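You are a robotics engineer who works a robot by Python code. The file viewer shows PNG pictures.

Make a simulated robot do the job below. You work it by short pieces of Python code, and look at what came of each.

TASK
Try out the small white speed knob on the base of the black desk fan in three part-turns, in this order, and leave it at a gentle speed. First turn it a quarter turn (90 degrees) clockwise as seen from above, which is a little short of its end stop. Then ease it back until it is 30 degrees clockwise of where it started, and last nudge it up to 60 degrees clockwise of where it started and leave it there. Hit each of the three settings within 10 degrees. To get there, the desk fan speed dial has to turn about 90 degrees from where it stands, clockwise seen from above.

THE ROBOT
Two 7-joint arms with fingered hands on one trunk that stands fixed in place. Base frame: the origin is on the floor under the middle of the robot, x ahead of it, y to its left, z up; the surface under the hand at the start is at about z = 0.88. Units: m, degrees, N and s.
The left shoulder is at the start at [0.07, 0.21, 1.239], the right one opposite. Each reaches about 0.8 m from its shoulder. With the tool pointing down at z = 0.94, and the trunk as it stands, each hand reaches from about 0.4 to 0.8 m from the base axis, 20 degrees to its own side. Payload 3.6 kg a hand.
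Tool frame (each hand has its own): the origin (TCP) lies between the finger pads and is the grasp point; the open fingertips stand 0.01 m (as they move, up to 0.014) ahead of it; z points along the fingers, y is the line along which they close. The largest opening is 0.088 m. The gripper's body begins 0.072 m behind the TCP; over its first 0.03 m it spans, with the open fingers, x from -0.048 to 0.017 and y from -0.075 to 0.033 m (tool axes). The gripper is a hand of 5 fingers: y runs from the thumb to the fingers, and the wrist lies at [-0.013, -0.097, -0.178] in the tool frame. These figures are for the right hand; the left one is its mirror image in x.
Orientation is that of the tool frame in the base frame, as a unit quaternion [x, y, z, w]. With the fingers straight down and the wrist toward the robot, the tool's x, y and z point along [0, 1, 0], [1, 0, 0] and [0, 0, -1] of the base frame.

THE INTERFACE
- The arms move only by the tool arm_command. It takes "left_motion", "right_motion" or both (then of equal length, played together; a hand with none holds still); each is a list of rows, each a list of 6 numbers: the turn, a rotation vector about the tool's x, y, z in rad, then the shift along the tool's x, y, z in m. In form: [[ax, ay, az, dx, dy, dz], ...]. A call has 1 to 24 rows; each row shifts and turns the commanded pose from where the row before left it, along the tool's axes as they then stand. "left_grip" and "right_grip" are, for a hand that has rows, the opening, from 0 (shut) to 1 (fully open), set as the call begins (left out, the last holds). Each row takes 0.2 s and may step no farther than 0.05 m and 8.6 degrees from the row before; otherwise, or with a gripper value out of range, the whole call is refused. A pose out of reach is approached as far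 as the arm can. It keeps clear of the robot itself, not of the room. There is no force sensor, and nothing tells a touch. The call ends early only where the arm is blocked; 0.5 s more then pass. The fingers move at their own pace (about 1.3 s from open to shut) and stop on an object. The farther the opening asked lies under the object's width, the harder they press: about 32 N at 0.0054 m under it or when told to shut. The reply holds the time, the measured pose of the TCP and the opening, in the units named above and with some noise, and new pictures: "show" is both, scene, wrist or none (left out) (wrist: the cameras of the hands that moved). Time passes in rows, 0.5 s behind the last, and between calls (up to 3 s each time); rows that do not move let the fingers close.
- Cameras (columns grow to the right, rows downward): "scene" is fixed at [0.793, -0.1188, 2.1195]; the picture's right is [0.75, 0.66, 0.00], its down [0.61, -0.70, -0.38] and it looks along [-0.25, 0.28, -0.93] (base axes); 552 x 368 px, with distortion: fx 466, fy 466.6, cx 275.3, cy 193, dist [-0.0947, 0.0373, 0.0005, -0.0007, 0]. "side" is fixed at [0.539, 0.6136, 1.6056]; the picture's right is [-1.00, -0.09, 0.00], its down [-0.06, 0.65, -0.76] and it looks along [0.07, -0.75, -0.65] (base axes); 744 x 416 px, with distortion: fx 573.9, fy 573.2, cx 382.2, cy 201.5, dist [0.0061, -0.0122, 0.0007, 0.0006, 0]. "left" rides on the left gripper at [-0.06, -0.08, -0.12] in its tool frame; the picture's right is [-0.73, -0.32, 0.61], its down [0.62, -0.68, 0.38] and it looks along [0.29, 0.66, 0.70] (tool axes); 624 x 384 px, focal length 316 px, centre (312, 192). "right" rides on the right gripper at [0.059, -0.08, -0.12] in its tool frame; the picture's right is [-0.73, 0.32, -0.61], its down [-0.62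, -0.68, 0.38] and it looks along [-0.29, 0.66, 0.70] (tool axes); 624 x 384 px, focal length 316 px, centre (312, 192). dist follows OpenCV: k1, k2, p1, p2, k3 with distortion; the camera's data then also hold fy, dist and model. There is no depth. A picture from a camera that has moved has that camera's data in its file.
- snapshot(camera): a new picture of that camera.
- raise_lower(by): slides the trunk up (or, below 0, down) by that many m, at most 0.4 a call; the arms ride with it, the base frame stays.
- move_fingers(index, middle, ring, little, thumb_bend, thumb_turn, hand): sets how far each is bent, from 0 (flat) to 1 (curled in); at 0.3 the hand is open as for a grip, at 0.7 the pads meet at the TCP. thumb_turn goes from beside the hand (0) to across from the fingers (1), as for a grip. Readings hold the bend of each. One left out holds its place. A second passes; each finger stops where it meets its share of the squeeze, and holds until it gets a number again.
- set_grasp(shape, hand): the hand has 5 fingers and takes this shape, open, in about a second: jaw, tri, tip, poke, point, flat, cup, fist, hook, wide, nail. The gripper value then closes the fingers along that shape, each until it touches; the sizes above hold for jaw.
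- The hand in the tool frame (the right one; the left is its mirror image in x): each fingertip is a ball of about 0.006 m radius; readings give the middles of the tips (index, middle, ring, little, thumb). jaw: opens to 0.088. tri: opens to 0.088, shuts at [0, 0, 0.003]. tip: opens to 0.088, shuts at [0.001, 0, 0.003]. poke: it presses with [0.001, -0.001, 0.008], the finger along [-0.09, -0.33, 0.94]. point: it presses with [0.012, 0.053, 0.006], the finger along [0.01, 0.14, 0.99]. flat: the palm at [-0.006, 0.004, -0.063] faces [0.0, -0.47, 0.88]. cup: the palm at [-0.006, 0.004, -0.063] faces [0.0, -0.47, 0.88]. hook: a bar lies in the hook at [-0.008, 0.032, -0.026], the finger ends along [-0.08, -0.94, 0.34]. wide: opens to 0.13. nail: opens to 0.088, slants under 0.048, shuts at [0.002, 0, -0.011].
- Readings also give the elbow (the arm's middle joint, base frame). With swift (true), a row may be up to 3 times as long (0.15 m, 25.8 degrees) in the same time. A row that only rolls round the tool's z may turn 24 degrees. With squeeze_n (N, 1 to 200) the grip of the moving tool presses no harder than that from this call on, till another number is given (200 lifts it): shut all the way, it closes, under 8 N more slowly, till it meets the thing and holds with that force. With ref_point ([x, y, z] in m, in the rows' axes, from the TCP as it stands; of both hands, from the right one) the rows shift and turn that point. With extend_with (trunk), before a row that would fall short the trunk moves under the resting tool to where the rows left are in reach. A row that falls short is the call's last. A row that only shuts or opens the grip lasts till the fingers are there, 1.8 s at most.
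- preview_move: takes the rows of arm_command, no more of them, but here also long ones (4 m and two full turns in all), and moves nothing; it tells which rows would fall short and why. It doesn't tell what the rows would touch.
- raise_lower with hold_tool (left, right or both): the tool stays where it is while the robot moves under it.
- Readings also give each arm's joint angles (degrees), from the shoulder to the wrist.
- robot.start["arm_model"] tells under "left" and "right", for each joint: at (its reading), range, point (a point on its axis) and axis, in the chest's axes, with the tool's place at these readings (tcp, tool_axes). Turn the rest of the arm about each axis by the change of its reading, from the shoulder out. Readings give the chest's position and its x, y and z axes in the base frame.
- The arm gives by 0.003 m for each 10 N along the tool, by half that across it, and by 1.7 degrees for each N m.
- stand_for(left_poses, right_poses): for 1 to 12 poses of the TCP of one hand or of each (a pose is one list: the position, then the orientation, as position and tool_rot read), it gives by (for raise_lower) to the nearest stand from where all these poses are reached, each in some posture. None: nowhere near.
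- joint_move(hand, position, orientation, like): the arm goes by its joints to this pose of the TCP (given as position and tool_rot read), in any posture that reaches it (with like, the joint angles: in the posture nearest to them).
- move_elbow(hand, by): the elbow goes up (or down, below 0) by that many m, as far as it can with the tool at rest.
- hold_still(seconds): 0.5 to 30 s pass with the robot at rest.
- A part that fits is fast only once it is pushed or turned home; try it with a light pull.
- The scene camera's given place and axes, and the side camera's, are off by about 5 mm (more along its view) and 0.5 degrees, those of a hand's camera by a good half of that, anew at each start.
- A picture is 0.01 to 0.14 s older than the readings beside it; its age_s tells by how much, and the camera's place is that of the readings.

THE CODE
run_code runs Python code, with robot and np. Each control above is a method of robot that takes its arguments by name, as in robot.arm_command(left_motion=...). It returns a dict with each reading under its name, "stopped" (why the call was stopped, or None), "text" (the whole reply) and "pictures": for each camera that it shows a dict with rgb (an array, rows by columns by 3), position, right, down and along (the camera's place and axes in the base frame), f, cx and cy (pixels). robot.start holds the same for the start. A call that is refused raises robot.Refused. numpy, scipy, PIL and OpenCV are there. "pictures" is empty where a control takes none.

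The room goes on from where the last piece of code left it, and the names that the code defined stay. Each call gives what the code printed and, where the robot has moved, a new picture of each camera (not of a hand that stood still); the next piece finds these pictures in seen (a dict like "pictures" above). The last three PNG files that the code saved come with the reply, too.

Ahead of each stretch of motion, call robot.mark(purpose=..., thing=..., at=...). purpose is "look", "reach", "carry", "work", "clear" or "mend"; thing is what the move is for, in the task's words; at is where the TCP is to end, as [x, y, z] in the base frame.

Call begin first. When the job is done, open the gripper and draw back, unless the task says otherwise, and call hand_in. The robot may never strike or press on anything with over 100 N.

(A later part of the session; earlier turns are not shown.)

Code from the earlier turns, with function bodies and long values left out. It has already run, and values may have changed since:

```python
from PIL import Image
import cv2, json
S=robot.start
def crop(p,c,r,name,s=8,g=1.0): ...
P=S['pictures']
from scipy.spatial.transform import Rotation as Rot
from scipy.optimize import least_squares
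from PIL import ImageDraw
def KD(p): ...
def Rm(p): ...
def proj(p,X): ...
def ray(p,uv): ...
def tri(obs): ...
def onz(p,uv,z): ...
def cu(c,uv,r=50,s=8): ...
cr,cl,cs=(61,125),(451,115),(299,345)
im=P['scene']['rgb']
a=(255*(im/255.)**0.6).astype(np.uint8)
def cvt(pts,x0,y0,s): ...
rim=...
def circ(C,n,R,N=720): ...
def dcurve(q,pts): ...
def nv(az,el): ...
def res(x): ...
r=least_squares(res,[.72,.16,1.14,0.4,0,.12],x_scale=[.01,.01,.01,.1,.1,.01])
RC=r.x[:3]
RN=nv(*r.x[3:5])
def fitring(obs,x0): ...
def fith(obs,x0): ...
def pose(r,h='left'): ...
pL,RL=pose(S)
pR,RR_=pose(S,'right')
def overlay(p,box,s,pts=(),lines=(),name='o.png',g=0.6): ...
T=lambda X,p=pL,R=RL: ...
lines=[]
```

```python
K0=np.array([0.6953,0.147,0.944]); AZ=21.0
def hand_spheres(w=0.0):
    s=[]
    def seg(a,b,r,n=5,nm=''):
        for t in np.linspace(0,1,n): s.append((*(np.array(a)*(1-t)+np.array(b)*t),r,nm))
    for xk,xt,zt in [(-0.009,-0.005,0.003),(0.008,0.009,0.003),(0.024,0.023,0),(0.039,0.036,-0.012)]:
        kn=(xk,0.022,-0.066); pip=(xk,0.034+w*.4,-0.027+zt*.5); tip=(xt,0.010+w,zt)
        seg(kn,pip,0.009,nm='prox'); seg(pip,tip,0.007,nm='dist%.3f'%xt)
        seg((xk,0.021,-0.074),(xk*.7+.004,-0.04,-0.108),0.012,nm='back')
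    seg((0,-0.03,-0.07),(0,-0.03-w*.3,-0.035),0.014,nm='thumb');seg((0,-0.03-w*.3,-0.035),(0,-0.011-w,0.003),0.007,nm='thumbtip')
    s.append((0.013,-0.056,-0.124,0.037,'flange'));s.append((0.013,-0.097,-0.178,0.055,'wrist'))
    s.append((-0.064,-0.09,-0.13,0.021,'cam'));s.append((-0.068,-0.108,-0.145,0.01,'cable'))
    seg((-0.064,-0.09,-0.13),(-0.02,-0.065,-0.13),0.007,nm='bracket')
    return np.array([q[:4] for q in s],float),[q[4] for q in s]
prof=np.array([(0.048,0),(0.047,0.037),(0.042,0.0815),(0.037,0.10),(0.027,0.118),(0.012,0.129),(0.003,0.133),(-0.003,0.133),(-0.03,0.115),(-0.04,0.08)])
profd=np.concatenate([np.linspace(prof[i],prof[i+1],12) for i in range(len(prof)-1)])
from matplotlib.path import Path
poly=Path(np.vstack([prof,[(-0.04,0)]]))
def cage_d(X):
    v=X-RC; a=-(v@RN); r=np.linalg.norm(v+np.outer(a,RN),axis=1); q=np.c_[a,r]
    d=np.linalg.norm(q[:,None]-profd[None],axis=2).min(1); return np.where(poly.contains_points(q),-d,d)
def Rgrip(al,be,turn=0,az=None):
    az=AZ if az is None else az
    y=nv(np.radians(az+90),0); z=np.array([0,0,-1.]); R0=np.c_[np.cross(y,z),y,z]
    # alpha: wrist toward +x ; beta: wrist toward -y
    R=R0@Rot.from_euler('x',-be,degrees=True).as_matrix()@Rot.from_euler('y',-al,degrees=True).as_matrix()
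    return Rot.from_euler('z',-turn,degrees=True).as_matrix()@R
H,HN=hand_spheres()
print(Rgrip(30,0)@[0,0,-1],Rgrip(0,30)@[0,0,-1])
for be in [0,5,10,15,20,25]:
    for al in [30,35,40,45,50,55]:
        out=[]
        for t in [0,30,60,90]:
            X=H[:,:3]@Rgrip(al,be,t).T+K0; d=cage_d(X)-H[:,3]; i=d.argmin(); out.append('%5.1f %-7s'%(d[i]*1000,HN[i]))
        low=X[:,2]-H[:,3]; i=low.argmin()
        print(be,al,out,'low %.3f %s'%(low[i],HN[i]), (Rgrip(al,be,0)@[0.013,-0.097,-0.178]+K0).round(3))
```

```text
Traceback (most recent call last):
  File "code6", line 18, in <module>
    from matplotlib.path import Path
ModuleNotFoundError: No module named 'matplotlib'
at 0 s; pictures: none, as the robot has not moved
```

```python
poly=(np.vstack([prof,[(-0.04,-0.1),(0.048,-0.1)]])*1000).astype(np.float32)
def cage_d(X):
    v=X-RC; a=-(v@RN); r=np.linalg.norm(v+np.outer(a,RN),axis=1)
    return np.array([-cv2.pointPolygonTest(poly,(float(p*1000),float(q*1000)),True)/1000 for p,q in zip(a,r)])
def Rgrip(al,be,turn=0,az=None):
    az=AZ if az is None else az
    y=nv(np.radians(az+90),0); z=np.array([0,0,-1.]); R0=np.c_[np.cross(y,z),y,z]
    R=R0@Rot.from_euler('x',-be,degrees=True).as_matrix()@Rot.from_euler('y',-al,degrees=True).as_matrix()
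    return Rot.from_euler('z',-turn,degrees=True).as_matrix()@R
H,HN=hand_spheres()
print(Rgrip(30,0)@[0,0,-1],Rgrip(0,30)@[0,0,-1])
for be in [0,5,10,15,20,25]:
    for al in [30,35,40,45,50,55]:
        out=[]
        for t in [0,30,60,90]:
            X=H[:,:3]@Rgrip(al,be,t).T+K0; d=cage_d(X)-H[:,3]; i=d.argmin(); out.append('%5.1f %-7s'%(d[i]*1000,HN[i]))
        low=X[:,2]-H[:,3]; i=low.argmin()
        print(be,al,out,'low %.3f %s'%(low[i],HN[i]), (Rgrip(al,be,0)@[0.013,-0.097,-0.178]+K0).round(3))
```

```text
[-0.4668 -0.1792  0.866 ] [ 0.1792 -0.4668  0.866 ]
0 30 ['-14.5 cam    ', ' 15.7 back   ', '  4.5 back   ', ' -6.8 back   '] low 0.925 dist0.023 [0.636 0.021 1.092]
0 35 [' -2.7 cam    ', ' 21.8 back   ', '  9.6 back   ', ' -2.9 back   '] low 0.924 dist0.023 [0.625 0.016 1.082]
0 40 ['  9.6 cam    ', ' 28.1 back   ', ' 15.0 back   ', '  1.4 back   '] low 0.922 dist0.023 [0.614 0.012 1.072]
0 45 [' 21.9 cam    ', ' 34.4 back   ', ' 20.7 back   ', '  6.2 back   '] low 0.920 dist0.036 [0.604 0.008 1.061]
0 50 [' 34.0 cam    ', ' 40.8 back   ', ' 26.6 back   ', ' 11.4 back   '] low 0.917 dist0.036 [0.595 0.005 1.048]
0 55 [' 45.9 cam    ', ' 45.5 prox   ', ' 32.6 back   ', ' 16.9 back   '] low 0.914 dist0.036 [0.587 0.002 1.035]
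5 30 [' -7.4 cam    ', ' 16.6 back   ', '  5.7 back   ', ' -4.8 back   '] low 0.926 dist0.023 [0.641 0.009 1.083]
5 35 ['  3.9 cam    ', ' 22.6 back   ', ' 10.6 back   ', ' -1.6 back   '] low 0.925 dist0.023 [0.629 0.005 1.073]
5 40 [' 15.4 cam    ', ' 28.7 back   ', ' 15.9 back   ', '  2.3 back   '] low 0.923 dist0.023 [0.618 0.002 1.063]
5 45 [' 26.9 cam    ', ' 34.8 back   ', ' 21.4 back   ', '  6.9 back   '] low 0.921 dist0.036 [ 0.607 -0.001  1.052]
5 50 [' 38.5 cam    ', ' 40.6 prox   ', ' 27.1 back   ', ' 11.9 back   '] low 0.918 dist0.036 [ 0.598 -0.004  1.04 ]
5 55 [' 50.1 cam    ', ' 43.6 prox   ', ' 33.0 back   ', ' 17.2 back   '] low 0.915 dist0.036 [ 0.59  -0.006  1.027]
10 30 ['  0.8 cam    ', ' 18.2 back   ', '  7.6 back   ', ' -2.0 back   '] low 0.927 dist0.023 [ 0.645 -0.002  1.073]
10 35 [' 10.9 cam    ', ' 24.1 back   ', ' 12.3 back   ', '  1.1 back   '] low 0.926 dist0.023 [ 0.633 -0.005  1.063]
10 40 [' 22.3 cam    ', ' 30.0 back   ', ' 17.3 back   ', '  4.6 back   '] low 0.924 dist0.023 [ 0.621 -0.008  1.053]
10 45 [' 33.7 cam    ', ' 35.6 prox   ', ' 22.5 back   ', '  8.4 back   '] low 0.922 dist0.036 [ 0.611 -0.009  1.042]
10 50 [' 45.1 cam    ', ' 39.0 prox   ', ' 28.0 back   ', ' 12.9 back   '] low 0.919 dist0.036 [ 0.601 -0.011  1.03 ]
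10 55 [' 50.0 prox   ', ' 41.7 prox   ', ' 33.0 prox   ', ' 18.0 back   '] low 0.916 dist0.036 [ 0.592 -0.012  1.017]
15 30 [' 12.4 cam    ', ' 20.2 back   ', ' 11.1 back   ', '  1.3 back   '] low 0.928 dist0.023 [ 0.649 -0.012  1.062]
15 35 [' 20.4 cam    ', ' 26.0 back   ', ' 15.3 back   ', '  4.2 back   '] low 0.927 dist0.023 [ 0.636 -0.014  1.053]
15 40 [' 30.0 cam    ', ' 31.0 prox   ', ' 19.7 back   ', '  7.5 back   '] low 0.925 dist0.023 [ 0.625 -0.016  1.043]
15 45 [' 40.6 cam    ', ' 35.0 prox   ', ' 24.5 back   ', ' 11.1 back   '] low 0.923 dist0.036 [ 0.614 -0.017  1.032]
15 50 [' 45.0 prox   ', ' 37.7 prox   ', ' 29.4 prox   ', ' 14.9 back   '] low 0.920 dist0.036 [ 0.603 -0.018  1.02 ]
15 55 [' 47.6 prox   ', ' 39.7 prox   ', ' 32.3 prox   ', ' 19.2 back   '] low 0.918 dist0.036 [ 0.594 -0.017  1.007]
20 30 [' 23.9 cam    ', ' 22.6 back   ', ' 15.5 back   ', '  5.0 back   '] low 0.930 dist0.023 [ 0.652 -0.021  1.05 ]
20 35 [' 30.4 back   ', ' 27.3 prox   ', ' 19.2 back   ', '  7.7 back   '] low 0.928 dist0.023 [ 0.64  -0.023  1.041]
20 40 [' 35.8 prox   ', ' 31.3 prox   ', ' 23.1 back   ', ' 10.8 back   '] low 0.927 dist0.023 [ 0.628 -0.024  1.031]
20 45 [' 39.7 prox   ', ' 34.1 prox   ', ' 26.8 prox   ', ' 14.1 back   '] low 0.924 dist0.036 [ 0.616 -0.024  1.02 ]
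20 50 [' 43.2 prox   ', ' 36.0 prox   ', ' 29.1 prox   ', ' 17.7 back   '] low 0.922 dist0.036 [ 0.606 -0.023  1.009]
20 55 [' 45.5 prox   ', ' 38.0 prox   ', ' 31.3 prox   ', ' 21.4 back   '] low 0.919 dist0.036 [ 0.596 -0.022  0.997]
25 30 [' 24.3 back   ', ' 24.5 prox   ', ' 20.1 back   ', '  9.9 back   '] low 0.930 thumbtip [ 0.656 -0.029  1.037]
25 35 [' 30.7 back   ', ' 28.2 prox   ', ' 23.0 prox   ', ' 11.8 back   '] low 0.929 dist0.023 [ 0.643 -0.03   1.028]
25 40 [' 34.9 prox   ', ' 31.1 prox   ', ' 24.8 prox   ', ' 14.5 back   '] low 0.928 dist0.023 [ 0.63  -0.03   1.019]
25 45 [' 38.7 prox   ', ' 32.8 prox   ', ' 26.8 prox   ', ' 17.5 back   '] low 0.926 dist0.036 [ 0.618 -0.03   1.009]
25 50 [' 41.4 prox   ', ' 34.7 prox   ', ' 28.7 prox   ', ' 20.8 back   '] low 0.923 dist0.036 [ 0.608 -0.028  0.998]
25 55 [' 43.5 prox   ', ' 36.7 prox   ', ' 30.3 prox   ', ' 24.1 back   '] low 0.921 dist0.036 [ 0.598 -0.026  0.986]
at 0 s; pictures: none, as the robot has not moved
```

```python
def avg(cam,n=8):
    ps=[]
    for i in range(n):
        r=robot.snapshot(camera=cam); ps.append(r['pictures'][cam])
    p=dict(ps[-1]); p['rgb']=np.mean([q['rgb'].astype(float) for q in ps],0)
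    for k in ['position','right','down','along']: p[k]=np.mean([q[k] for q in ps],0)
    return p,r
A0={}
for c in ['left','right','side','scene']:
    A0[c],r=avg(c,6)
print(r['text'])
def zoom(p,c,r,s,name=None,g=0.7,lines=(),pts=()):
    x,y=int(round(c[0])),int(round(c[1])); im=p['rgb'].astype(np.float32)
    M=np.array([[s,0,(-(x-r)+.5)*s-.5],[0,s,(-(y-r)+.5)*s-.5]],float)
    a=cv2.warpAffine(im,M,(2*r*s,2*r*s),flags=cv2.INTER_CUBIC)
    a=np.clip(a,0,None); a=(255*np.clip(a/np.percentile(a,99.8),0,1)**g).astype(np.uint8)
    I=Image.fromarray(a); d=ImageDraw.Draw(I)
    f=lambda X:(proj(p,X)+.5-[x-r,y-r])*s
    for X,col in lines: d.line([tuple(q) for q in f(X)],fill=col,width=1)
    for X,col in pts:
        for q in f(X): d.ellipse([q[0]-2,q[1]-2,q[0]+2,q[1]+2],fill=col)
    if name: I.save(name)
    return I
zoom(A0['right'],cr,25,16,'r.png',1);zoom(A0['left'],cl,25,16,'l.png',1);zoom(A0['side'],cs,25,16,'s.png',1)
```

```text
taken
at 0 s; pictures: r.png, l.png, s.png
```

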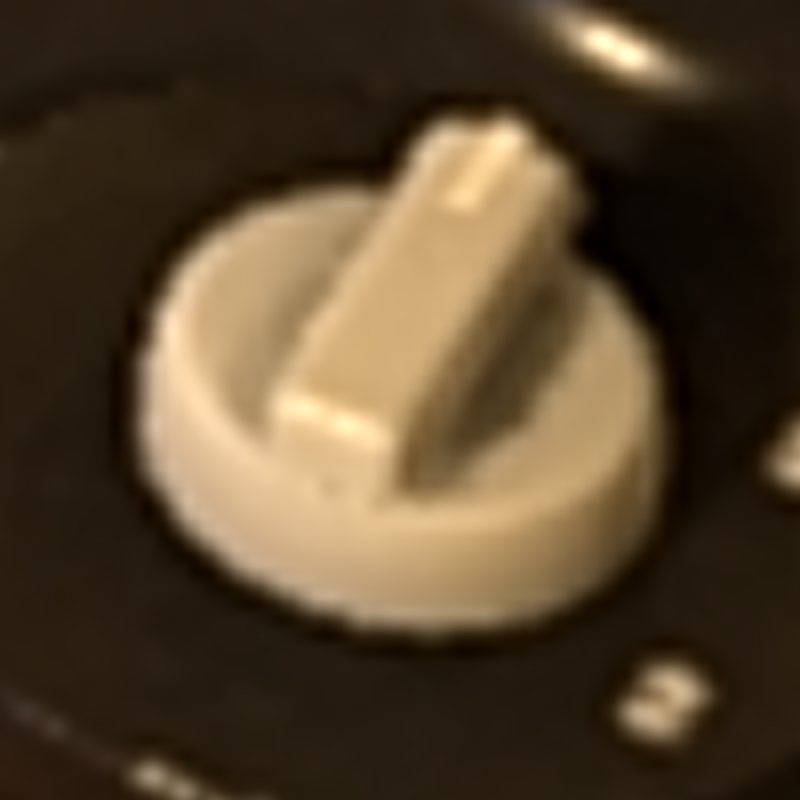

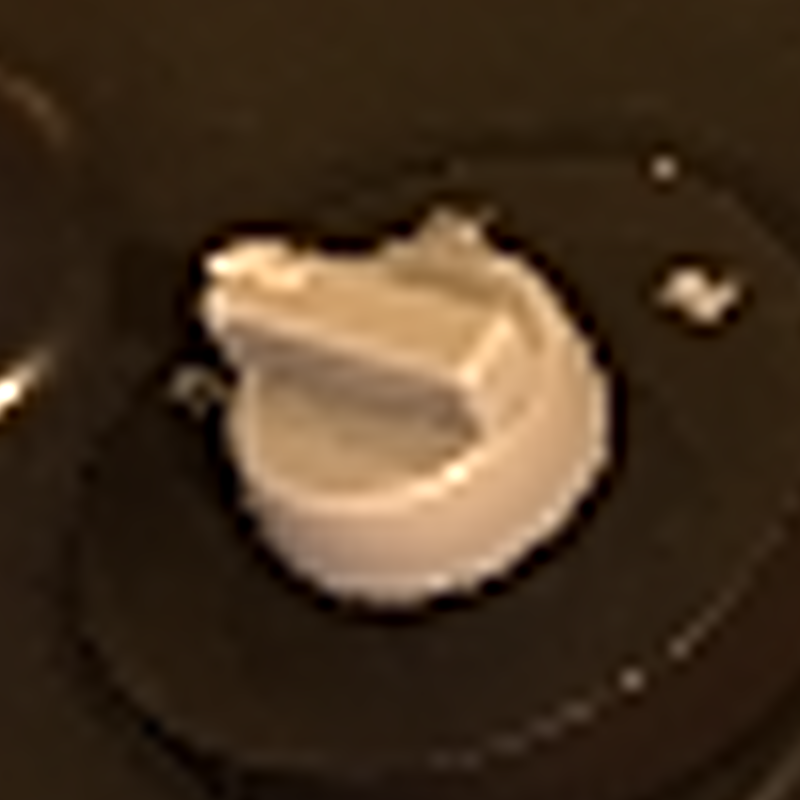

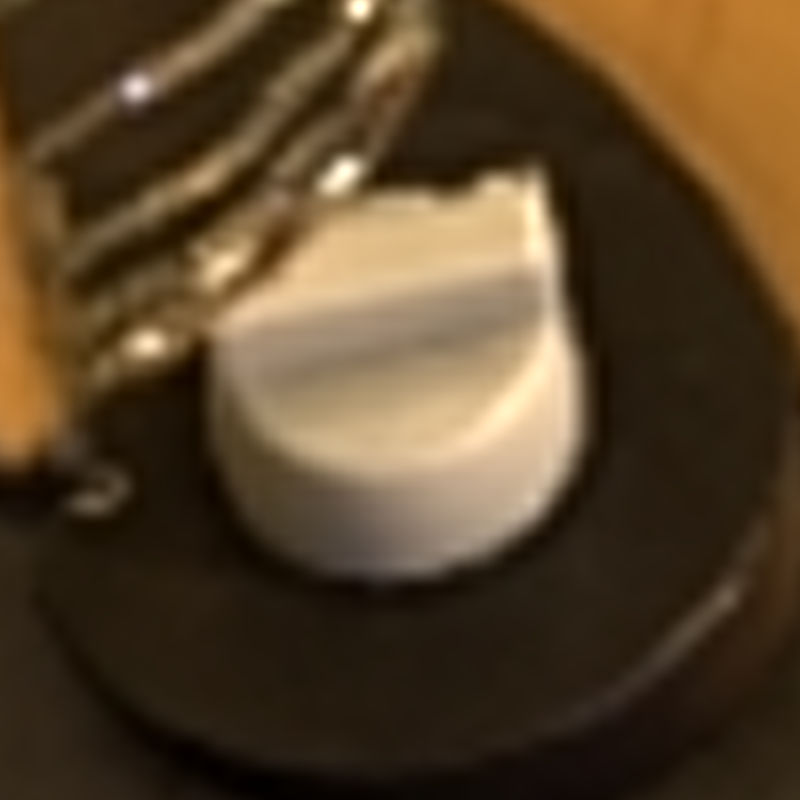

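```python
def zz(c,pts,r=25,s=16): return np.array([[c[0]-r+u/s-.5,c[1]-r+v/s-.5] for u,v in pts])
obs={'right':dict(top=zz(cr,[(175,310),(200,395),(265,465),(420,517),(520,515),(610,465),(650,390),(620,300),(240,212),(330,188)]),bot=zz(cr,[(170,505),(250,580),(340,620),(440,630),(550,610),(630,550)]),
   cor={(-1,1):(278,400),(-1,-1):(392,432),(1,1):(435,120),(1,-1):(548,152)}),
 'left':dict(top=zz(cl,[(243,440),(280,490),(350,505),(455,473),(525,415),(555,350),(530,285)]),bot=zz(cl,[(290,570),(380,602),(470,580),(560,520),(605,440)]),
   cor={(-1,1):(462,385),(-1,-1):(508,315),(1,1):(207,312)}),
 'side':dict(top=zz(cs,[(225,370),(275,440),(380,472),(480,435),(545,340)]),bot=zz(cs,[(240,520),(300,568),(380,582),(470,560),(560,485)]),
   cor={(-1,1):(545,262),(-1,-1):(535,170)})}
cc={'right':cr,'left':cl,'side':cs}
def corner(x,a,b,az=None,z=None):
    az=x[5] if az is None else az
    return np.array([x[0],x[1],x[8] if z is None else z])+a*x[6]*nv(az,0)+b*x[7]*nv(az+np.pi/2,0)
def res(x):
    o=[]
    for i,(k,v) in enumerate(obs.items()):
        off=x[9+2*i:11+2*i]; p=A0[k]
        o+=list(dcurve(proj(p,circ([x[0],x[1],x[3]],[0,0,1],x[4],200))+off,v['top']))
        o+=list(dcurve(proj(p,circ([x[0],x[1],x[2]],[0,0,1],x[4],200))+off,v['bot']))
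        for (a,b),uv in v['cor'].items(): o+=list(proj(p,corner(x,a,b))[0]+off-zz(cc[k],[uv])[0])
        o+=list(off*(0.1 if k!='side' else 0.04))
    return np.array(o)
r=least_squares(res,[.695,.147,.925,.937,.017,.36,.015,.004,.95]+[0]*6,x_scale=[.001]*5+[.05]+[.001]*3+[1]*6)
KM=r.x; print(KM,np.degrees(KM[5]),np.sqrt(np.mean(r.fun**2)))
def knob_lines(x,az=None,d=np.zeros(3)):
    L=[(circ([x[0],x[1],x[3]],[0,0,1],x[4],60)+d,'cyan'),(circ([x[0],x[1],x[2]],[0,0,1],x[4],60)+d,'blue')]
    q=[(-1,1),(-1,-1),(1,-1),(1,1),(-1,1)]
    L.append((np.array([corner(x,a,b,az) for a,b in q])+d,'red'));L.append((np.array([corner(x,a,b,az,x[3]) for a,b in q])+d,'green'))
    return L
ims=[]
for i,k in enumerate(obs):
    p=dict(A0[k]);p['cx']+=KM[9+2*i];p['cy']+=KM[10+2*i]
    ims.append(np.array(zoom(p,cc[k],20,12,None,1,knob_lines(KM))))
Image.fromarray(np.hstack(ims)).save('fit.png')
```

```text
[ 0.6973  0.15    0.9187  0.9359  0.0146  0.381   0.0141  0.0036  0.9462
  1.3349 -0.1491  3.4831 -0.8124 -0.3561 -1.9563] 21.832366586764454 0.36174530211254896
at 0 s; pictures: fit.png
```

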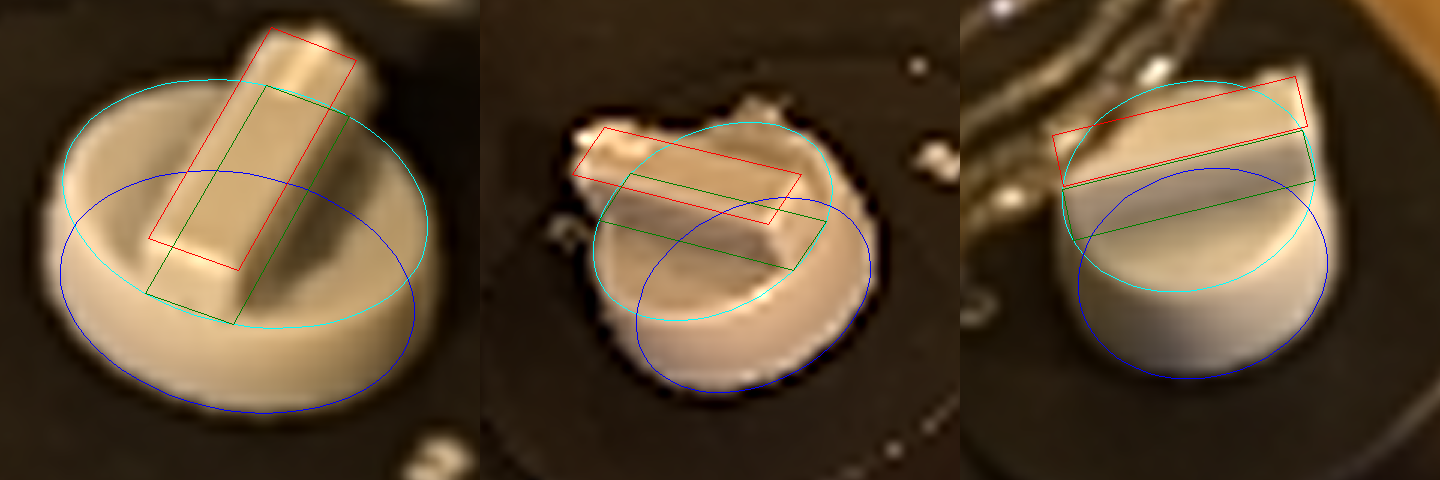

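```python
def res(x):
    o=[]
    for i,(k,v) in enumerate(obs.items()):
        off=x[9+2*i:11+2*i]; p=A0[k]
        o+=list(dcurve(proj(p,circ([x[0],x[1],x[3]],[0,0,1],x[4],200))+off,v['top']))
        o+=list(dcurve(proj(p,circ([x[0],x[1],x[2]],[0,0,1],x[15],200))+off,np.vstack([v['bot'],zz(cc[k],extra[k])])))
        for (a,b),uv in v['cor'].items(): o+=list(proj(p,corner(x,a,b))[0]+off-zz(cc[k],[uv])[0])
        o+=list(off*(0.1 if k!='side' else 0.04))
    return np.array(o)
extra={'right':[(140,420),(660,470)],'left':[(250,510)],'side':[(213,440),(583,410)]}
r=least_squares(res,list(KM[:15])+[.016],x_scale=[.001]*5+[.05]+[.001]*3+[1]*6+[.001])
KM=r.x; print(KM,np.degrees(KM[5]),np.sqrt(np.mean(r.fun**2)))
AM=S['arm_model']['left']; CH=np.array(S['chest position']); CA=np.array(S['chest axes']).T
def fk(q,dz=0):
    Rt=np.eye(3);tt=np.zeros(3);pts=[]
    for i in range(7):
        a=np.array(AM['axis'][i]);a=a/np.linalg.norm(a);p=np.array(AM['point'][i]); pts.append(Rt@p+tt)
        Ri=Rot.from_rotvec(a*np.radians(q[i]-AM['at'][i])).as_matrix()
        tt=Rt@(p-Ri@p)+tt;Rt=Rt@Ri
    W=lambda v:CA@v+CH+[0,0,dz]
    return W(Rt@AM['tcp']+tt),CA@Rt@np.array(AM['tool_axes']).T,[W(v) for v in pts]
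lo,hi=np.array(AM['range']).T
def ik(p,R,q0,dz=0,w=1e-4):
    def f(q):
        pp,RR,_=fk(q,dz); return np.r_[(pp-p)*10,Rot.from_matrix(RR@R.T).as_rotvec(),(q-q0)*w]
    r=least_squares(f,np.clip(q0,lo+1,hi-1),bounds=(lo,hi));return r.x,np.linalg.norm(r.fun[:6])
print(fk(AM['at'])[0],pL)
K0=np.array([0.6965,0.1485,0.943]);AZ=21.8
from scipy.spatial.transform import Slerp
for al,be in [(48,3)]:
  for dz in [0,-0.1]:
    q=np.array(AM['at']);Rg=Rgrip(al,be);sl=Slerp([0,1],Rot.from_matrix([RL,Rg]))
    for t in np.linspace(0,1,6)[1:]:
        q,e=ik(pL*(1-t)+(K0-0.07*Rg[:,2])*t,sl(t).as_matrix(),q,dz); print(dz,round(t,1),q.round(0),round(e,3),fk(q,dz)[2][3].round(2))
    for t in [0,30,60,90]:
        q,e=ik(K0,Rgrip(al,be,t),q,dz); print(dz,'turn',t,q.round(0),round(e,3),fk(q,dz)[2][3].round(2))
print(robot.stand_for(left_poses=[list(K0)+list(Rot.from_matrix(Rgrip(48,3,t)).as_quat()) for t in [0,30,60,90]]))
```

```text
[ 0.6973  0.1489  0.9194  0.9332  0.0144  0.3799  0.0141  0.0037  0.9438
  0.5664 -1.972   2.3237 -1.1723 -0.7023 -2.2627  0.0163] 21.76554252828355 0.2879604292228571
[0.4423 0.2934 1.2288] [0.4461 0.2942 1.2278]
0 0.2 [-21. 125.  30. 129.  71. -60.  94.] 0.0 [0.16 0.45 1.41]
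0 0.4 [-40. 139.  38. 127.  56. -71. 136.] 0.0 [0.24 0.4  1.41]
0 0.6 [-58. 147.  47. 117.  52. -81. 160.] 0.115 [0.31 0.36 1.36]
0 0.8 [-66. 147.  50. 108.  54. -72. 172.] 0.503 [0.32 0.36 1.33]
0 1.0 [-66. 147.  46.  98.  69. -50. 172.] 1.063 [0.32 0.36 1.33]
0 turn 0 [-66. 147.  38.  93.  70. -37. 172.] 1.324 [0.32 0.36 1.33]
0 turn 30 [-66. 147.  35.  95.  49. -32. 172.] 1.073 [0.32 0.36 1.33]
0 turn 60 [-66. 147.  32.  95.  30. -24. 172.] 0.887 [0.32 0.36 1.32]
0 turn 90 [-66. 147.  29.  92.  12. -15. 172.] 0.823 [0.32 0.37 1.32]
-0.1 0.2 [ -9. 132.  31. 119.  93. -60.  78.] 0.0 [0.13 0.43 1.35]
-0.1 0.4 [-22. 145.  34. 121.  75. -64. 123.] 0.0 [0.19 0.38 1.37]
-0.1 0.6 [-44. 147.  49. 115.  65. -81. 150.] 0.099 [0.27 0.36 1.32]
-0.1 0.8 [-61. 147.  58. 108.  58. -81. 168.] 0.387 [0.31 0.36 1.26]
-0.1 1.0 [-66. 147.  60.  99.  64. -70. 172.] 0.813 [0.32 0.36 1.24]
-0.1 turn 0 [-66. 147.  50.  93.  64. -54. 172.] 0.968 [0.32 0.36 1.23]
-0.1 turn 30 [-66. 147.  45.  96.  46. -46. 172.] 0.63 [0.32 0.36 1.23]
-0.1 turn 60 [-66. 147.  40.  94.  30. -34. 171.] 0.336 [0.32 0.36 1.23]
-0.1 turn 90 [-66. 147.  36.  87.  12. -13. 172.] 0.201 [0.32 0.36 1.23]
{'stopped': None, 'text': 'by: None', 'by': None, 'pictures': {}}
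at 0 s; pictures: scene, side
```

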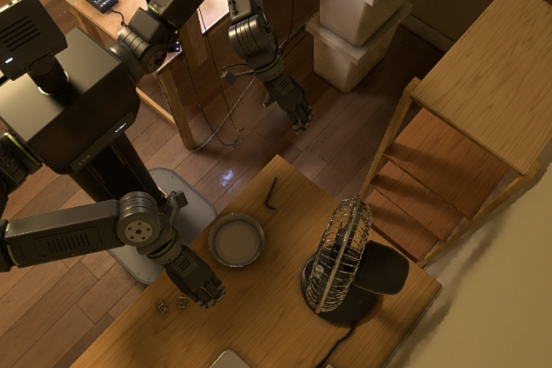

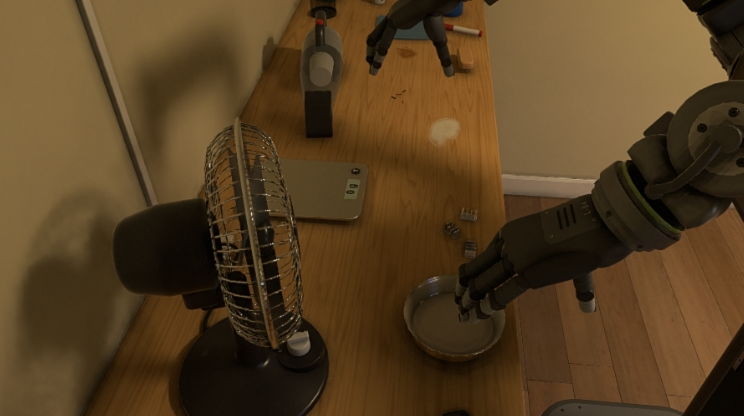

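```python
def rotm(a,t):
    a=np.asarray(a,float);t=np.asarray(t,float)
    return Rot.from_rotvec((a*t[...,None]).reshape(-1,3)).as_matrix().reshape(t.shape+(3,3))
def sp1(w,u,v):
    up=u-(u@w)[...,None]*w;vp=v-(v@w)[...,None]*w
    return np.arctan2(np.cross(up,vp)@w,(up*vp).sum(-1))
def euler3(w1,w2,w3,R):
    v=R@w3;u=w3;c=w1@w2
    al=(c*(w2@u)-v@w1)/(c*c-1);be=(c*(v@w1)-w2@u)/(c*c-1);n=np.cross(w1,w2)
    g=np.sqrt(np.clip((1-al**2-be**2-2*al*be*c)/(n@n),0,None));out=[]
    for s in (1,-1):
        z=al[:,None]*w1+be[:,None]*w2+s*g[:,None]*n
        t2=sp1(w2,np.broadcast_to(u,z.shape),z);t1=sp1(w1,z,v)
        R3=np.swapaxes(rotm(w1,t1)@rotm(w2,t2),1,2)@R
        e=np.cross(w3,w2);t3=sp1(w3,np.broadcast_to(e,z.shape),R3@e)
        out.append(np.c_[t1,t2,t3])
    return out
class Arm:
    def __init__(s,h):
        m=S['arm_model'][h];s.ax=np.array(m['axis']);s.ax/=np.linalg.norm(s.ax,axis=1)[:,None];s.pt=np.array(m['point']);s.at=np.array(m['at'])
        s.lo,s.hi=np.array(m['range']).T;s.R0=np.array(m['tool_axes']).T
        p,R=pose(S,h);s.tcp=np.array(m['tcp']);s.S=s.pt[1];s.W=s.pt[5];s.E=s.pt[3];s.wt=s.R0.T@(s.W-s.tcp)
        s.off=CA.T@(p-CH)-s.tcp
        s.q4=np.linspace(11.5,144,400);s.W4=rotm(s.ax[3],np.radians(s.q4-s.at[3]))@(s.W-s.E)+s.E-s.S;s.d4=np.linalg.norm(s.W4,axis=1)
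    def ik(s,p,R,dz,N=72):
        R=CA.T@R;p=CA.T@(p-CH-[0,0,dz])-s.off;w=p+R@s.wt-s.S;d=np.linalg.norm(w)
        if d>s.d4.max(): return None,d
        q4=np.interp(d,s.d4[::-1],s.q4[::-1]);R4=rotm(s.ax[3],np.array(np.radians(q4-s.at[3])));w0=R4@(s.W-s.E)+s.E-s.S
        n=np.cross(w0,w);Ra=rotm(n/np.linalg.norm(n),np.array(np.arctan2(np.linalg.norm(n),w0@w)))
        Rs=rotm(w/d,np.linspace(0,2*np.pi,N,endpoint=False))@Ra
        Rw=np.swapaxes(Rs@R4,1,2)@(R@s.R0.T)
        Q=[np.c_[np.degrees(a),np.full(N,q4-s.at[3]),np.degrees(b)]+s.at for a in euler3(*s.ax[:3],Rs) for b in euler3(*s.ax[4:],Rw)]
        Q=(np.array(Q)+180)%360-180
        return Q,d
    def margin(s,Q): return np.minimum(Q-s.lo,s.hi-Q).min(-1)
    def best(s,p,R,dz):
        Q,d=s.ik(p,R,dz)
        if Q is None: return -100*(1+d-.6),None,d
        m=s.margin(Q);i=np.unravel_index(m.argmax(),m.shape);return m[i],Q[i],d
AL,AR=Arm('left'),Arm('right')
Q,d=AL.ik(pL,RL,0,360);Q=Q.reshape(-1,7);print(Q[np.abs(Q-AL.at).max(1).argmin()],AL.at,AL.wt,AL.d4.max())
for al,be in [(48,3),(55,0),(60,0),(65,0),(45,10)]:
    for dz in [-.05,-.1,-.15,-.2,-.25,-.3]:
        o=[AL.best(K0,Rgrip(al,be,t),dz) for t in [0,30,60,90]]
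        print(al,be,dz,[round(v[0]) for v in o],o[0][1].round(0) if o[0][1] is not None else None,round(o[0][2],3))
ca=[]
for off,r_ in prof[:8]: ca.append((circ(RC-RN*off,RN,max(r_,1e-3),100),'cyan'))
overlay(P['side'],(150,100,360,400),4,[],ca,'o1.png')
overlay(P['left'],(240,0,500,180),4,[],ca,'o2.png')
```

```text
[ -4.3667 117.7402  24.939  123.0458  97.6703 -62.7399  46.7362] [ -4.28 117.72  24.86 123.12  97.57 -62.68  46.82] [ 0.0126 -0.0969 -0.1779] 0.600863787677726
48 3 -0.05 [-3, 9, 22, 57] [  91.  -13. -150.   35.  -93.   84.   -1.] 0.588
48 3 -0.1 [-5, 8, 21, 54] [  99.  -11. -148.   43.  -92.   86.   -1.] 0.578
48 3 -0.15 [-5, 8, 21, 50] [ 107.  -11. -150.   47.   94.  -86.  177.] 0.572
48 3 -0.2 [-6, 9, 25, 47] [ 113.  -12. -152.   48.   98.  -87.  173.] 0.571
48 3 -0.25 [-7, 9, 24, 44] [ 118.  -13. -154.   46.  102.  -88.  167.] 0.574
48 3 -0.3 [-9, 8, 24, 42] [ 121.  -14. -156.   41.  106.  -90.  160.] 0.581
55 0 -0.05 [-2, 12, 25, 61] [ 51. -25.   6.  43. -81. -83. 147.] 0.578
55 0 -0.1 [-3, 8, 22, 58] [ 101.  -10. -148.   50.   83.  -84. -169.] 0.567
55 0 -0.15 [-3, 8, 21, 55] [ 108.  -10. -150.   54.   89.  -84. -172.] 0.56
55 0 -0.2 [-4, 10, 22, 52] [ 115.  -11. -151.   55.   93.  -84. -176.] 0.558
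55 0 -0.25 [-6, 9, 27, 49] [ 120.  -11. -153.   54.  -82.   85.   -1.] 0.56
55 0 -0.3 [-7, 9, 28, 46] [ 123.  -10. -150.   50.   98.  -88.  172.] 0.566
60 0 -0.05 [-1, 14, 30, 66] [ 49. -23.   1.  43. -81. -82. 152.] 0.577
60 0 -0.1 [-4, 11, 24, 62] [ 50. -27.   5.  51. -85. -83. 144.] 0.565
60 0 -0.15 [-4, 8, 21, 59] [ 108.  -10. -150.   55.   84.  -85. -166.] 0.556
60 0 -0.2 [-4, 8, 21, 57] [ 114.  -10. -151.   57.   89.  -85. -170.] 0.553
60 0 -0.25 [-5, 9, 22, 54] [ 120.  -11. -152.   57.   93.  -85. -175.] 0.553
60 0 -0.3 [-7, 9, 28, 51] [ 124.  -10. -149.   54.  -87.   88.   -1.] 0.559
65 0 -0.05 [-1, 16, 35, 65] [ 47. -22.  -3.  43. -82. -82. 158.] 0.577
65 0 -0.1 [-2, 14, 28, 63] [ 48. -25.  -0.  52. -84. -82. 148.] 0.563
65 0 -0.15 [-3, 10, 23, 59] [ 51. -26.   1.  57. -84. -84. 141.] 0.554
65 0 -0.2 [-5, 6, 21, 57] [ 55. -28.   3.  59. -85. -85. 135.] 0.549
65 0 -0.25 [-5, 8, 21, 55] [ 120.  -11. -152.   59.   88.  -86. -169.] 0.548
65 0 -0.3 [-6, 8, 22, 52] [ 125.  -12. -153.   58.   93.  -85. -175.] 0.552
45 10 -0.05 [-100, 8, 21, 55] None 0.602
45 10 -0.1 [-6, 5, 18, 52] [ 65. -29.  27.  31. -99. -87. 136.] 0.592
45 10 -0.15 [-8, 5, 19, 49] [  68.  -31.   27.   37. -100.  -89.  129.] 0.586
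45 10 -0.2 [-9, 7, 20, 46] [109. -31. 156.  38. 149. -77. 153.] 0.584
45 10 -0.25 [-8, 6, 21, 44] [113. -31. 153.  36. 153. -80. 147.] 0.586
45 10 -0.3 [-7, 5, 22, 42] [114. -30. 150.  30. 156. -85. 141.] 0.593
at 0 s; pictures: o1.png, o2.png
```

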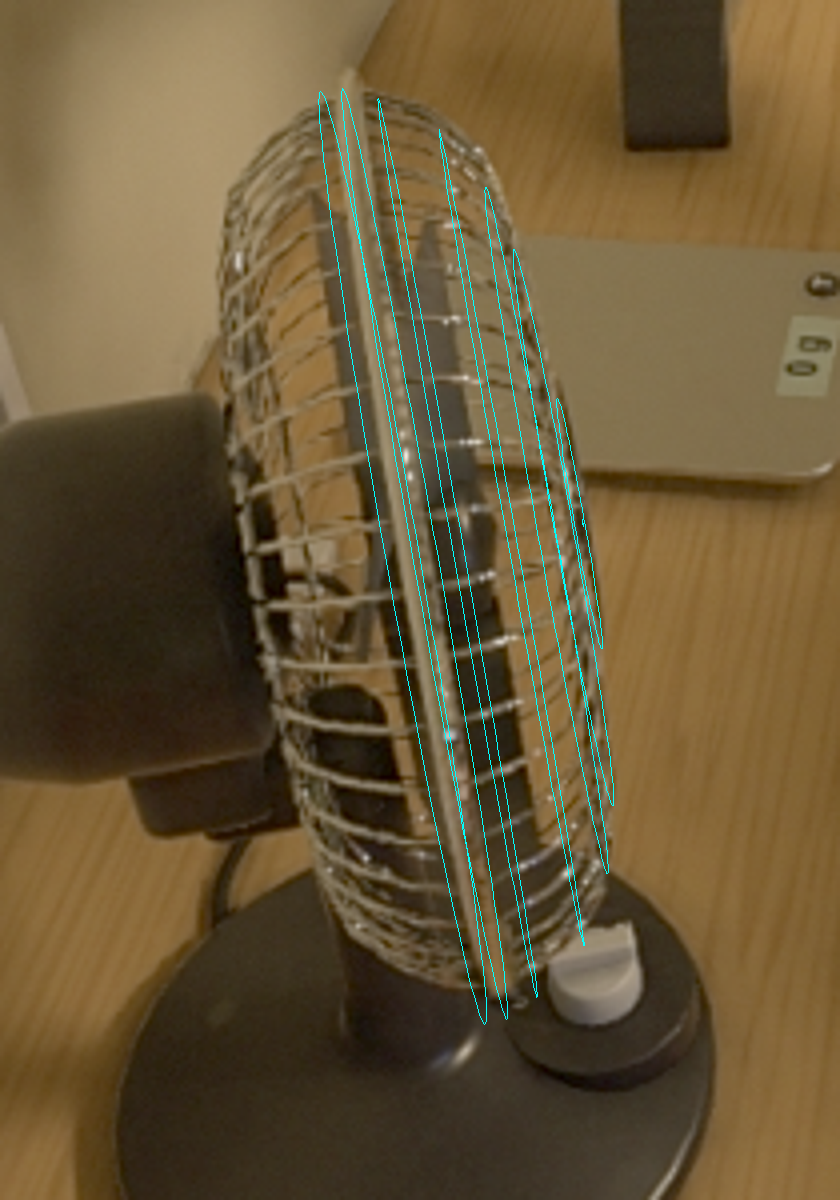

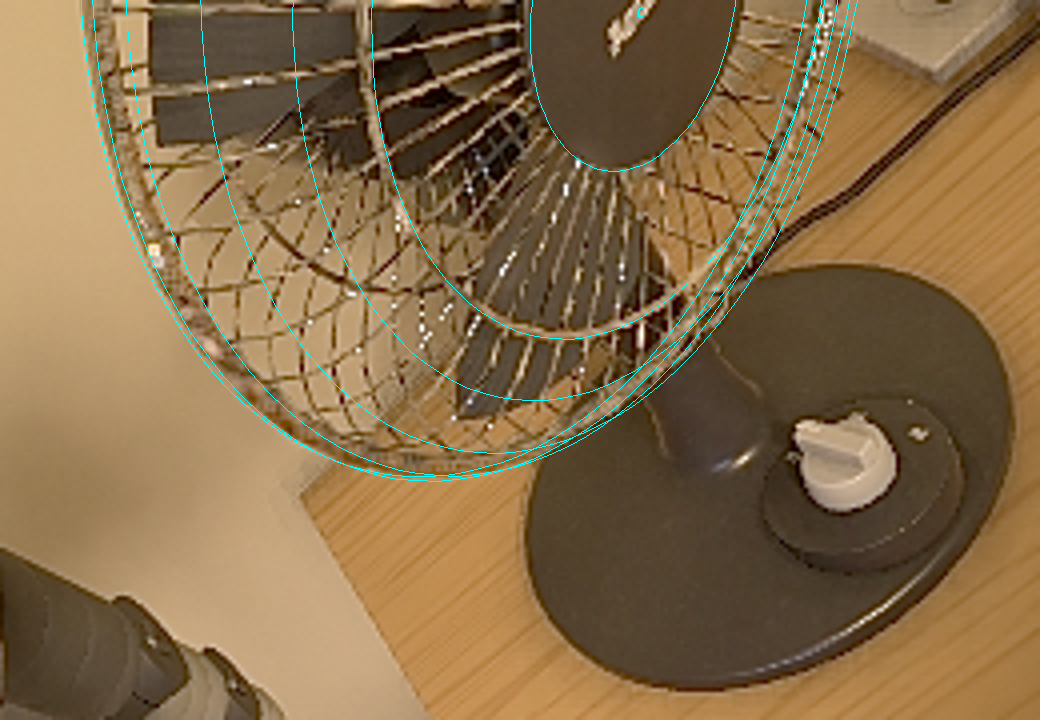

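```python
def Rpsi(psi,al,be): return Rgrip(al,be,0,psi-90)
def clear(h,R,K,w=0.0):
    H,HN=hand_spheres(w);X=H[:,:3]*([1,1,1] if h=='left' else [-1,1,1]);X=X@R.T+K;d=cage_d(X)-H[:,3];return d.min(),HN[d.argmin()]
Kb=np.array([0.697,0.1487,0.942])
psis=list(range(142,-130,-15))
for h,A in [('left',AL),('right',AR)]:
  for be in [5]:
    print(h,'beta',be,'  cell: clearance mm / joint margin')
    print('al  '+' '.join('%8d'%p for p in psis))
    for al in [70,60,50,40,30,15,0,-15,-30,-40,-50,-60,-70]:
        row=[]
        for psi in psis:
            R=Rpsi(psi,al,be);c,_=clear(h,R,Kb)
            if c<-0.012: row.append('%8s'%'.');continue
            m=max(A.best(Kb,R,dz)[0] for dz in [-.05,-.12,-.2,-.28])
            row.append('%4d/%-3s'%(c*1000,'%d'%m if m>-99 else 'far'))
        print('%3d '%al+' '.join(row))
```

```text
left beta 5   cell: clearance mm / joint margin
al       142      127      112       97       82       67       52       37       22        7       -8      -23      -38      -53      -68      -83      -98     -113     -128
 70   43/far   62/-12   60/0     55/9     51/19    47/30    44/41    41/52    36/62    32/51    30/30    32/far   19/far   22/far   27/far   32/far   30/far   30/far   32/far
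 60   19/far   39/far   55/-1    51/6     47/14    43/23    39/32    31/46    24/64    19/56    18/34    19/far    6/far    1/far    6/far   18/far   17/far   18/far   18/far
 50   -4/far   14/far   35/-3    45/2     40/9     34/16    28/23    20/39    13/58     7/60     5/40     5/17     2/far        .  -11/far   -2/far    5/far    4/far    5/far
 40        .   -9/far   12/-1    31/3     28/8     22/14    16/23    10/36     3/49    -1/57    -4/45    -6/26   -10/far  -11/far        .        .   -8/far   -8/far   -6/far
 30        .        .  -10/far   10/1     16/7     11/14     6/22     1/31    -4/41    -8/50   -11/50         .        .        .        .        .        .        .        .
 15        .        .        .        .    0/4     -3/11    -5/17    -8/23   -10/33         .        .        .        .        .        .        .        .        .        .
  0        .        .        .        .        .        .        .        .  -11/23         .        .        .        .        .        .        .        .        .        .
-15        .        .        .        .        .        .        .        .        .        .        .        .        .        .        .        .        .        .        .
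-30        .        .        .        .        .        .        .        .        .        .        .        .        .   -9/46    -6/50    -4/46         .        .        .
-40        .        .        .        .        .        .        .        .        .        .  -10/15    -5/23     0/32     3/44     7/53     9/55     3/43         .        .
-50        .        .        .        .        .        .        .        .        .   -6/5      0/12     5/17    10/27    14/39    17/54    21/62    23/52    10/31    -4/-1 
-60  -10/far  -10/far   -8/far   -8/far   -8/far  -10/far  -11/far  -10/far   -4/far    3/1      8/10    12/17    15/25    20/33    24/52    28/62    31/60    30/39    17/9  
-70    0/far    3/far    4/far    4/far    4/far    3/far    0/far    0/far    6/far   10/-1    13/9     17/18    22/27    27/38    31/52    32/60    33/64    33/43    34/16 
right beta 5   cell: clearance mm / joint margin
al       142      127      112       97       82       67       52       37       22        7       -8      -23      -38      -53      -68      -83      -98     -113     -128
 70   33/far   32/23    31/29    29/29    24/24    19/15    15/3     11/far    8/far    2/far    1/far    3/far    4/far    4/far    4/far    3/far    0/far    0/far    2/far
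 60   31/far   30/15    26/26    22/27    17/23    13/16    10/5      5/far   -1/far   -7/far  -11/far  -10/far   -8/far   -8/far   -8/far  -10/far        .  -10/far  -10/far
 50   19/far   22/far   19/20    15/23    11/21     7/15     1/6     -4/far   -9/far        .        .        .        .        .        .        .        .        .        .
 40   -1/far   10/far    8/far    4/17     0/18    -3/14    -8/6          .        .        .        .        .        .        .        .        .        .        .        .
 30        .   -6/far   -5/far   -8/far  -11/12         .        .        .        .        .        .        .        .        .        .        .        .        .        .
 15        .        .        .        .        .        .        .        .        .        .        .        .        .        .        .        .        .        .        .
  0        .        .        .        .        .        .        .        .  -11/far        .        .        .        .        .        .        .        .        .        .
-15        .        .        .        .        .        .        .        .  -11/far   -9/7     -6/3     -4/far   -1/far   -9/far        .        .        .        .        .
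-30        .        .        .        .        .        .        .   -9/far   -5/far    0/17     4/16     9/12    14/2     16/far   -3/far        .        .        .        .
-40   -6/far        .        .        .  -11/far   -9/far   -5/far   -3/far    1/far    7/21    14/22    20/19    26/12    32/0     18/far   -2/far        .        .        .
-50    6/far    0/far        .        .   -4/far    4/far    5/far    6/far   10/far   17/24    25/26    32/24    38/17    44/7     41/far   21/far    2/far        .  -11/far
-60   18/far   19/far    6/far    0/far    0/far   16/far   17/far   17/far   21/far   28/26    36/29    41/27    45/21    49/10    53/-2    45/far   26/far    9/far    0/far
-70   30/far   32/far   28/far   21/far   15/far   25/far   30/far   30/far   33/far   39/27    42/31    46/29    50/22    54/12    58/0     61/far   50/far   33/far   20/far
at 0 s; pictures: none, as the robot has not moved
```

```python
Kd=np.array([0.697,0.1487,0.929])
def low(R,K,w):
    H,HN=hand_spheres(w);X=H[:,:3]@R.T+K
    r=np.linalg.norm(X[:,:2]-[0.4807,0.0686],axis=1); d=np.hypot(r-0.075,X[:,2]-0.922)-H[:,3]; return d.min(),HN[d.argmin()]
for al,be in [(-46,0),(-48,0),(-50,0),(-52,0),(-50,3),(-55,0)]:
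  for p0 in [-15,-22,-28]:
    o=[]
    for t in [0,20,45,70,90]:
        R=Rpsi(p0-t,al,be);c,n=clear('left',R,Kd,0.012);l,_=low(R,Kd,.012)
        o.append('%3d%-5s p%2d m%2d'%(c*1000,n[:5],l*1000,AL.best(Kd,R,0)[0]))
    print(al,be,p0,' | '.join(o))
for t in [0,30,60,90]:
    Q,d=AL.ik(Kd,Rpsi(-22-t,-50,0),0,36);m=AL.margin(Q)
    print('turn',t,round(d,3))
    for b in range(4):
        i=m[b].argmax()
        if m[b,i]>0: print('  ',b,Q[b,i].round(0),round(m[b,i]),(m[b]>0).sum(),fk(Q[b,i])[2][3].round(2))
def rows_to(p0,R0,poses):
    rows=[]
    for p,R in poses:
        rows.append(list(Rot.from_matrix(R0.T@R).as_rotvec())+list(R0.T@(p-p0)));p0,R0=p,R
    return [[float(v) for v in r] for r in rows]
Rg=Rpsi(-22,-50,0)
poses=[(np.array([0.6,0.12,1.03]),Rg),(Kd-0.06*Rg[:,2],Rg),(Kd,Rg)]+[(Kd,Rpsi(-22-t,-50,0)) for t in [30,60,90,60,30,60]]
print(robot.preview_move(left_motion=rows_to(pL,RL,poses))['text'])
```

```text
-46 0 -15   5back  p35 m19 |  12back  p31 m29 |  20back  p37 m49 |  27back  p89 m58 |  13flang p97 m43
-46 0 -22   8back  p30 m22 |  14back  p30 m34 |  22back  p48 m55 |  26flang p94 m57 |   6wrist p100 m32
-46 0 -28  10back  p30 m25 |  16back  p30 m38 |  24back  p60 m58 |  20flang p95 m51 |  -1wrist p102 m19
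-48 0 -15   8back  p30 m18 |  14back  p26 m27 |  23back  p32 m49 |  29back  p86 m59 |  17flang p95 m44
-48 0 -22  10back  p25 m20 |  17back  p26 m32 |  25back  p44 m55 |  30back  p91 m57 |  11flang p98 m34
-48 0 -28  12back  p25 m23 |  19back  p25 m37 |  27back  p56 m58 |  24flang p92 m53 |   4wrist p101 m21
-50 0 -15  10back  p26 m16 |  17back  p21 m26 |  26back  p27 m48 |  32back  p84 m59 |  21flang p93 m46
-50 0 -22  12back  p21 m19 |  19back  p21 m31 |  28back  p39 m55 |  33back  p89 m58 |  15flang p96 m35
-50 0 -28  15back  p20 m22 |  22back  p20 m36 |  30back  p53 m58 |  28flang p90 m53 |  10wrist p100 m23
-52 0 -15  12back  p22 m15 |  19back  p17 m25 |  29back  p23 m47 |  35back  p81 m60 |  26flang p91 m47
-52 0 -22  15back  p16 m18 |  22back  p17 m30 |  31back  p36 m54 |  36back  p87 m59 |  20flang p94 m36
-52 0 -28  17back  p15 m21 |  24back  p15 m35 |  32prox  p50 m58 |  32flang p88 m55 |  15flang p98 m25
-50 3 -15  10back  p21 m16 |  17back  p17 m26 |  25back  p24 m50 |  31back  p83 m60 |  23flang p94 m44
-50 3 -22  13back  p16 m19 |  20back  p17 m31 |  27back  p37 m57 |  31back  p91 m59 |  17flang p98 m32
-50 3 -28  15back  p16 m22 |  22back  p15 m37 |  29back  p51 m59 |  29flang p92 m54 |  12flang p102 m18
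-55 0 -15  16back  p16 m15 |  23back  p10 m25 |  32prox  p16 m46 |  38prox  p78 m60 |  32flang p88 m49
-55 0 -22  18back  p 8 m18 |  26back  p10 m29 |  34prox  p30 m54 |  40prox  p84 m60 |  26flang p92 m38
-55 0 -28  21back  p 8 m21 |  28prox  p 8 m33 |  36prox  p45 m59 |  39flang p85 m58 |  21flang p96 m26
turn 0 0.54
   0 [  86.   10. -124.   63.   34.  -62.   49.] 19 17 [0.37 0.24 1.2 ]
   1 [  86.   10. -124.   63. -146.   62. -131.] 18 9 [0.37 0.24 1.2 ]
turn 30 0.503
   0 [  77.   29. -104.   78.   15.  -41.   26.] 40 18 [0.34 0.34 1.17]
turn 60 0.518
   0 [ 67.  37. -86.  72.  74. -16. -63.] 60 19 [0.31 0.37 1.14]
   1 [  60.   36.  -73.   72. -109.   22.  112.] 55 18 [0.3  0.37 1.11]
turn 90 0.577
   0 [  62.   27.  -65.   44.  124.  -53. -142.] 28 12 [0.33 0.33 1.12]
   1 [  78.   28. -110.   44.   -8.   45.   21.] 36 17 [0.35 0.33 1.17]
left hand would fall short: row 1, 2, 3, 4, 5, 6, 7, 8, 9 (row 1: joint 1, 2, 6 at its end (1 is at the shoulder); short by 0.082 m and 15.0 degrees; another posture of the arm reaches the last pose; with extend_with the robot looks for a place from which the rows are in reach)
left fingertips at the last pose, as now bent (base frame): [[0.7, 0.099, 0.925], [0.71, 0.1, 0.935], [0.717, 0.101, 0.947], [0.713, 0.102, 0.968], [0.689, 0.198, 0.929]]
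at 0 s; pictures: scene, side
```

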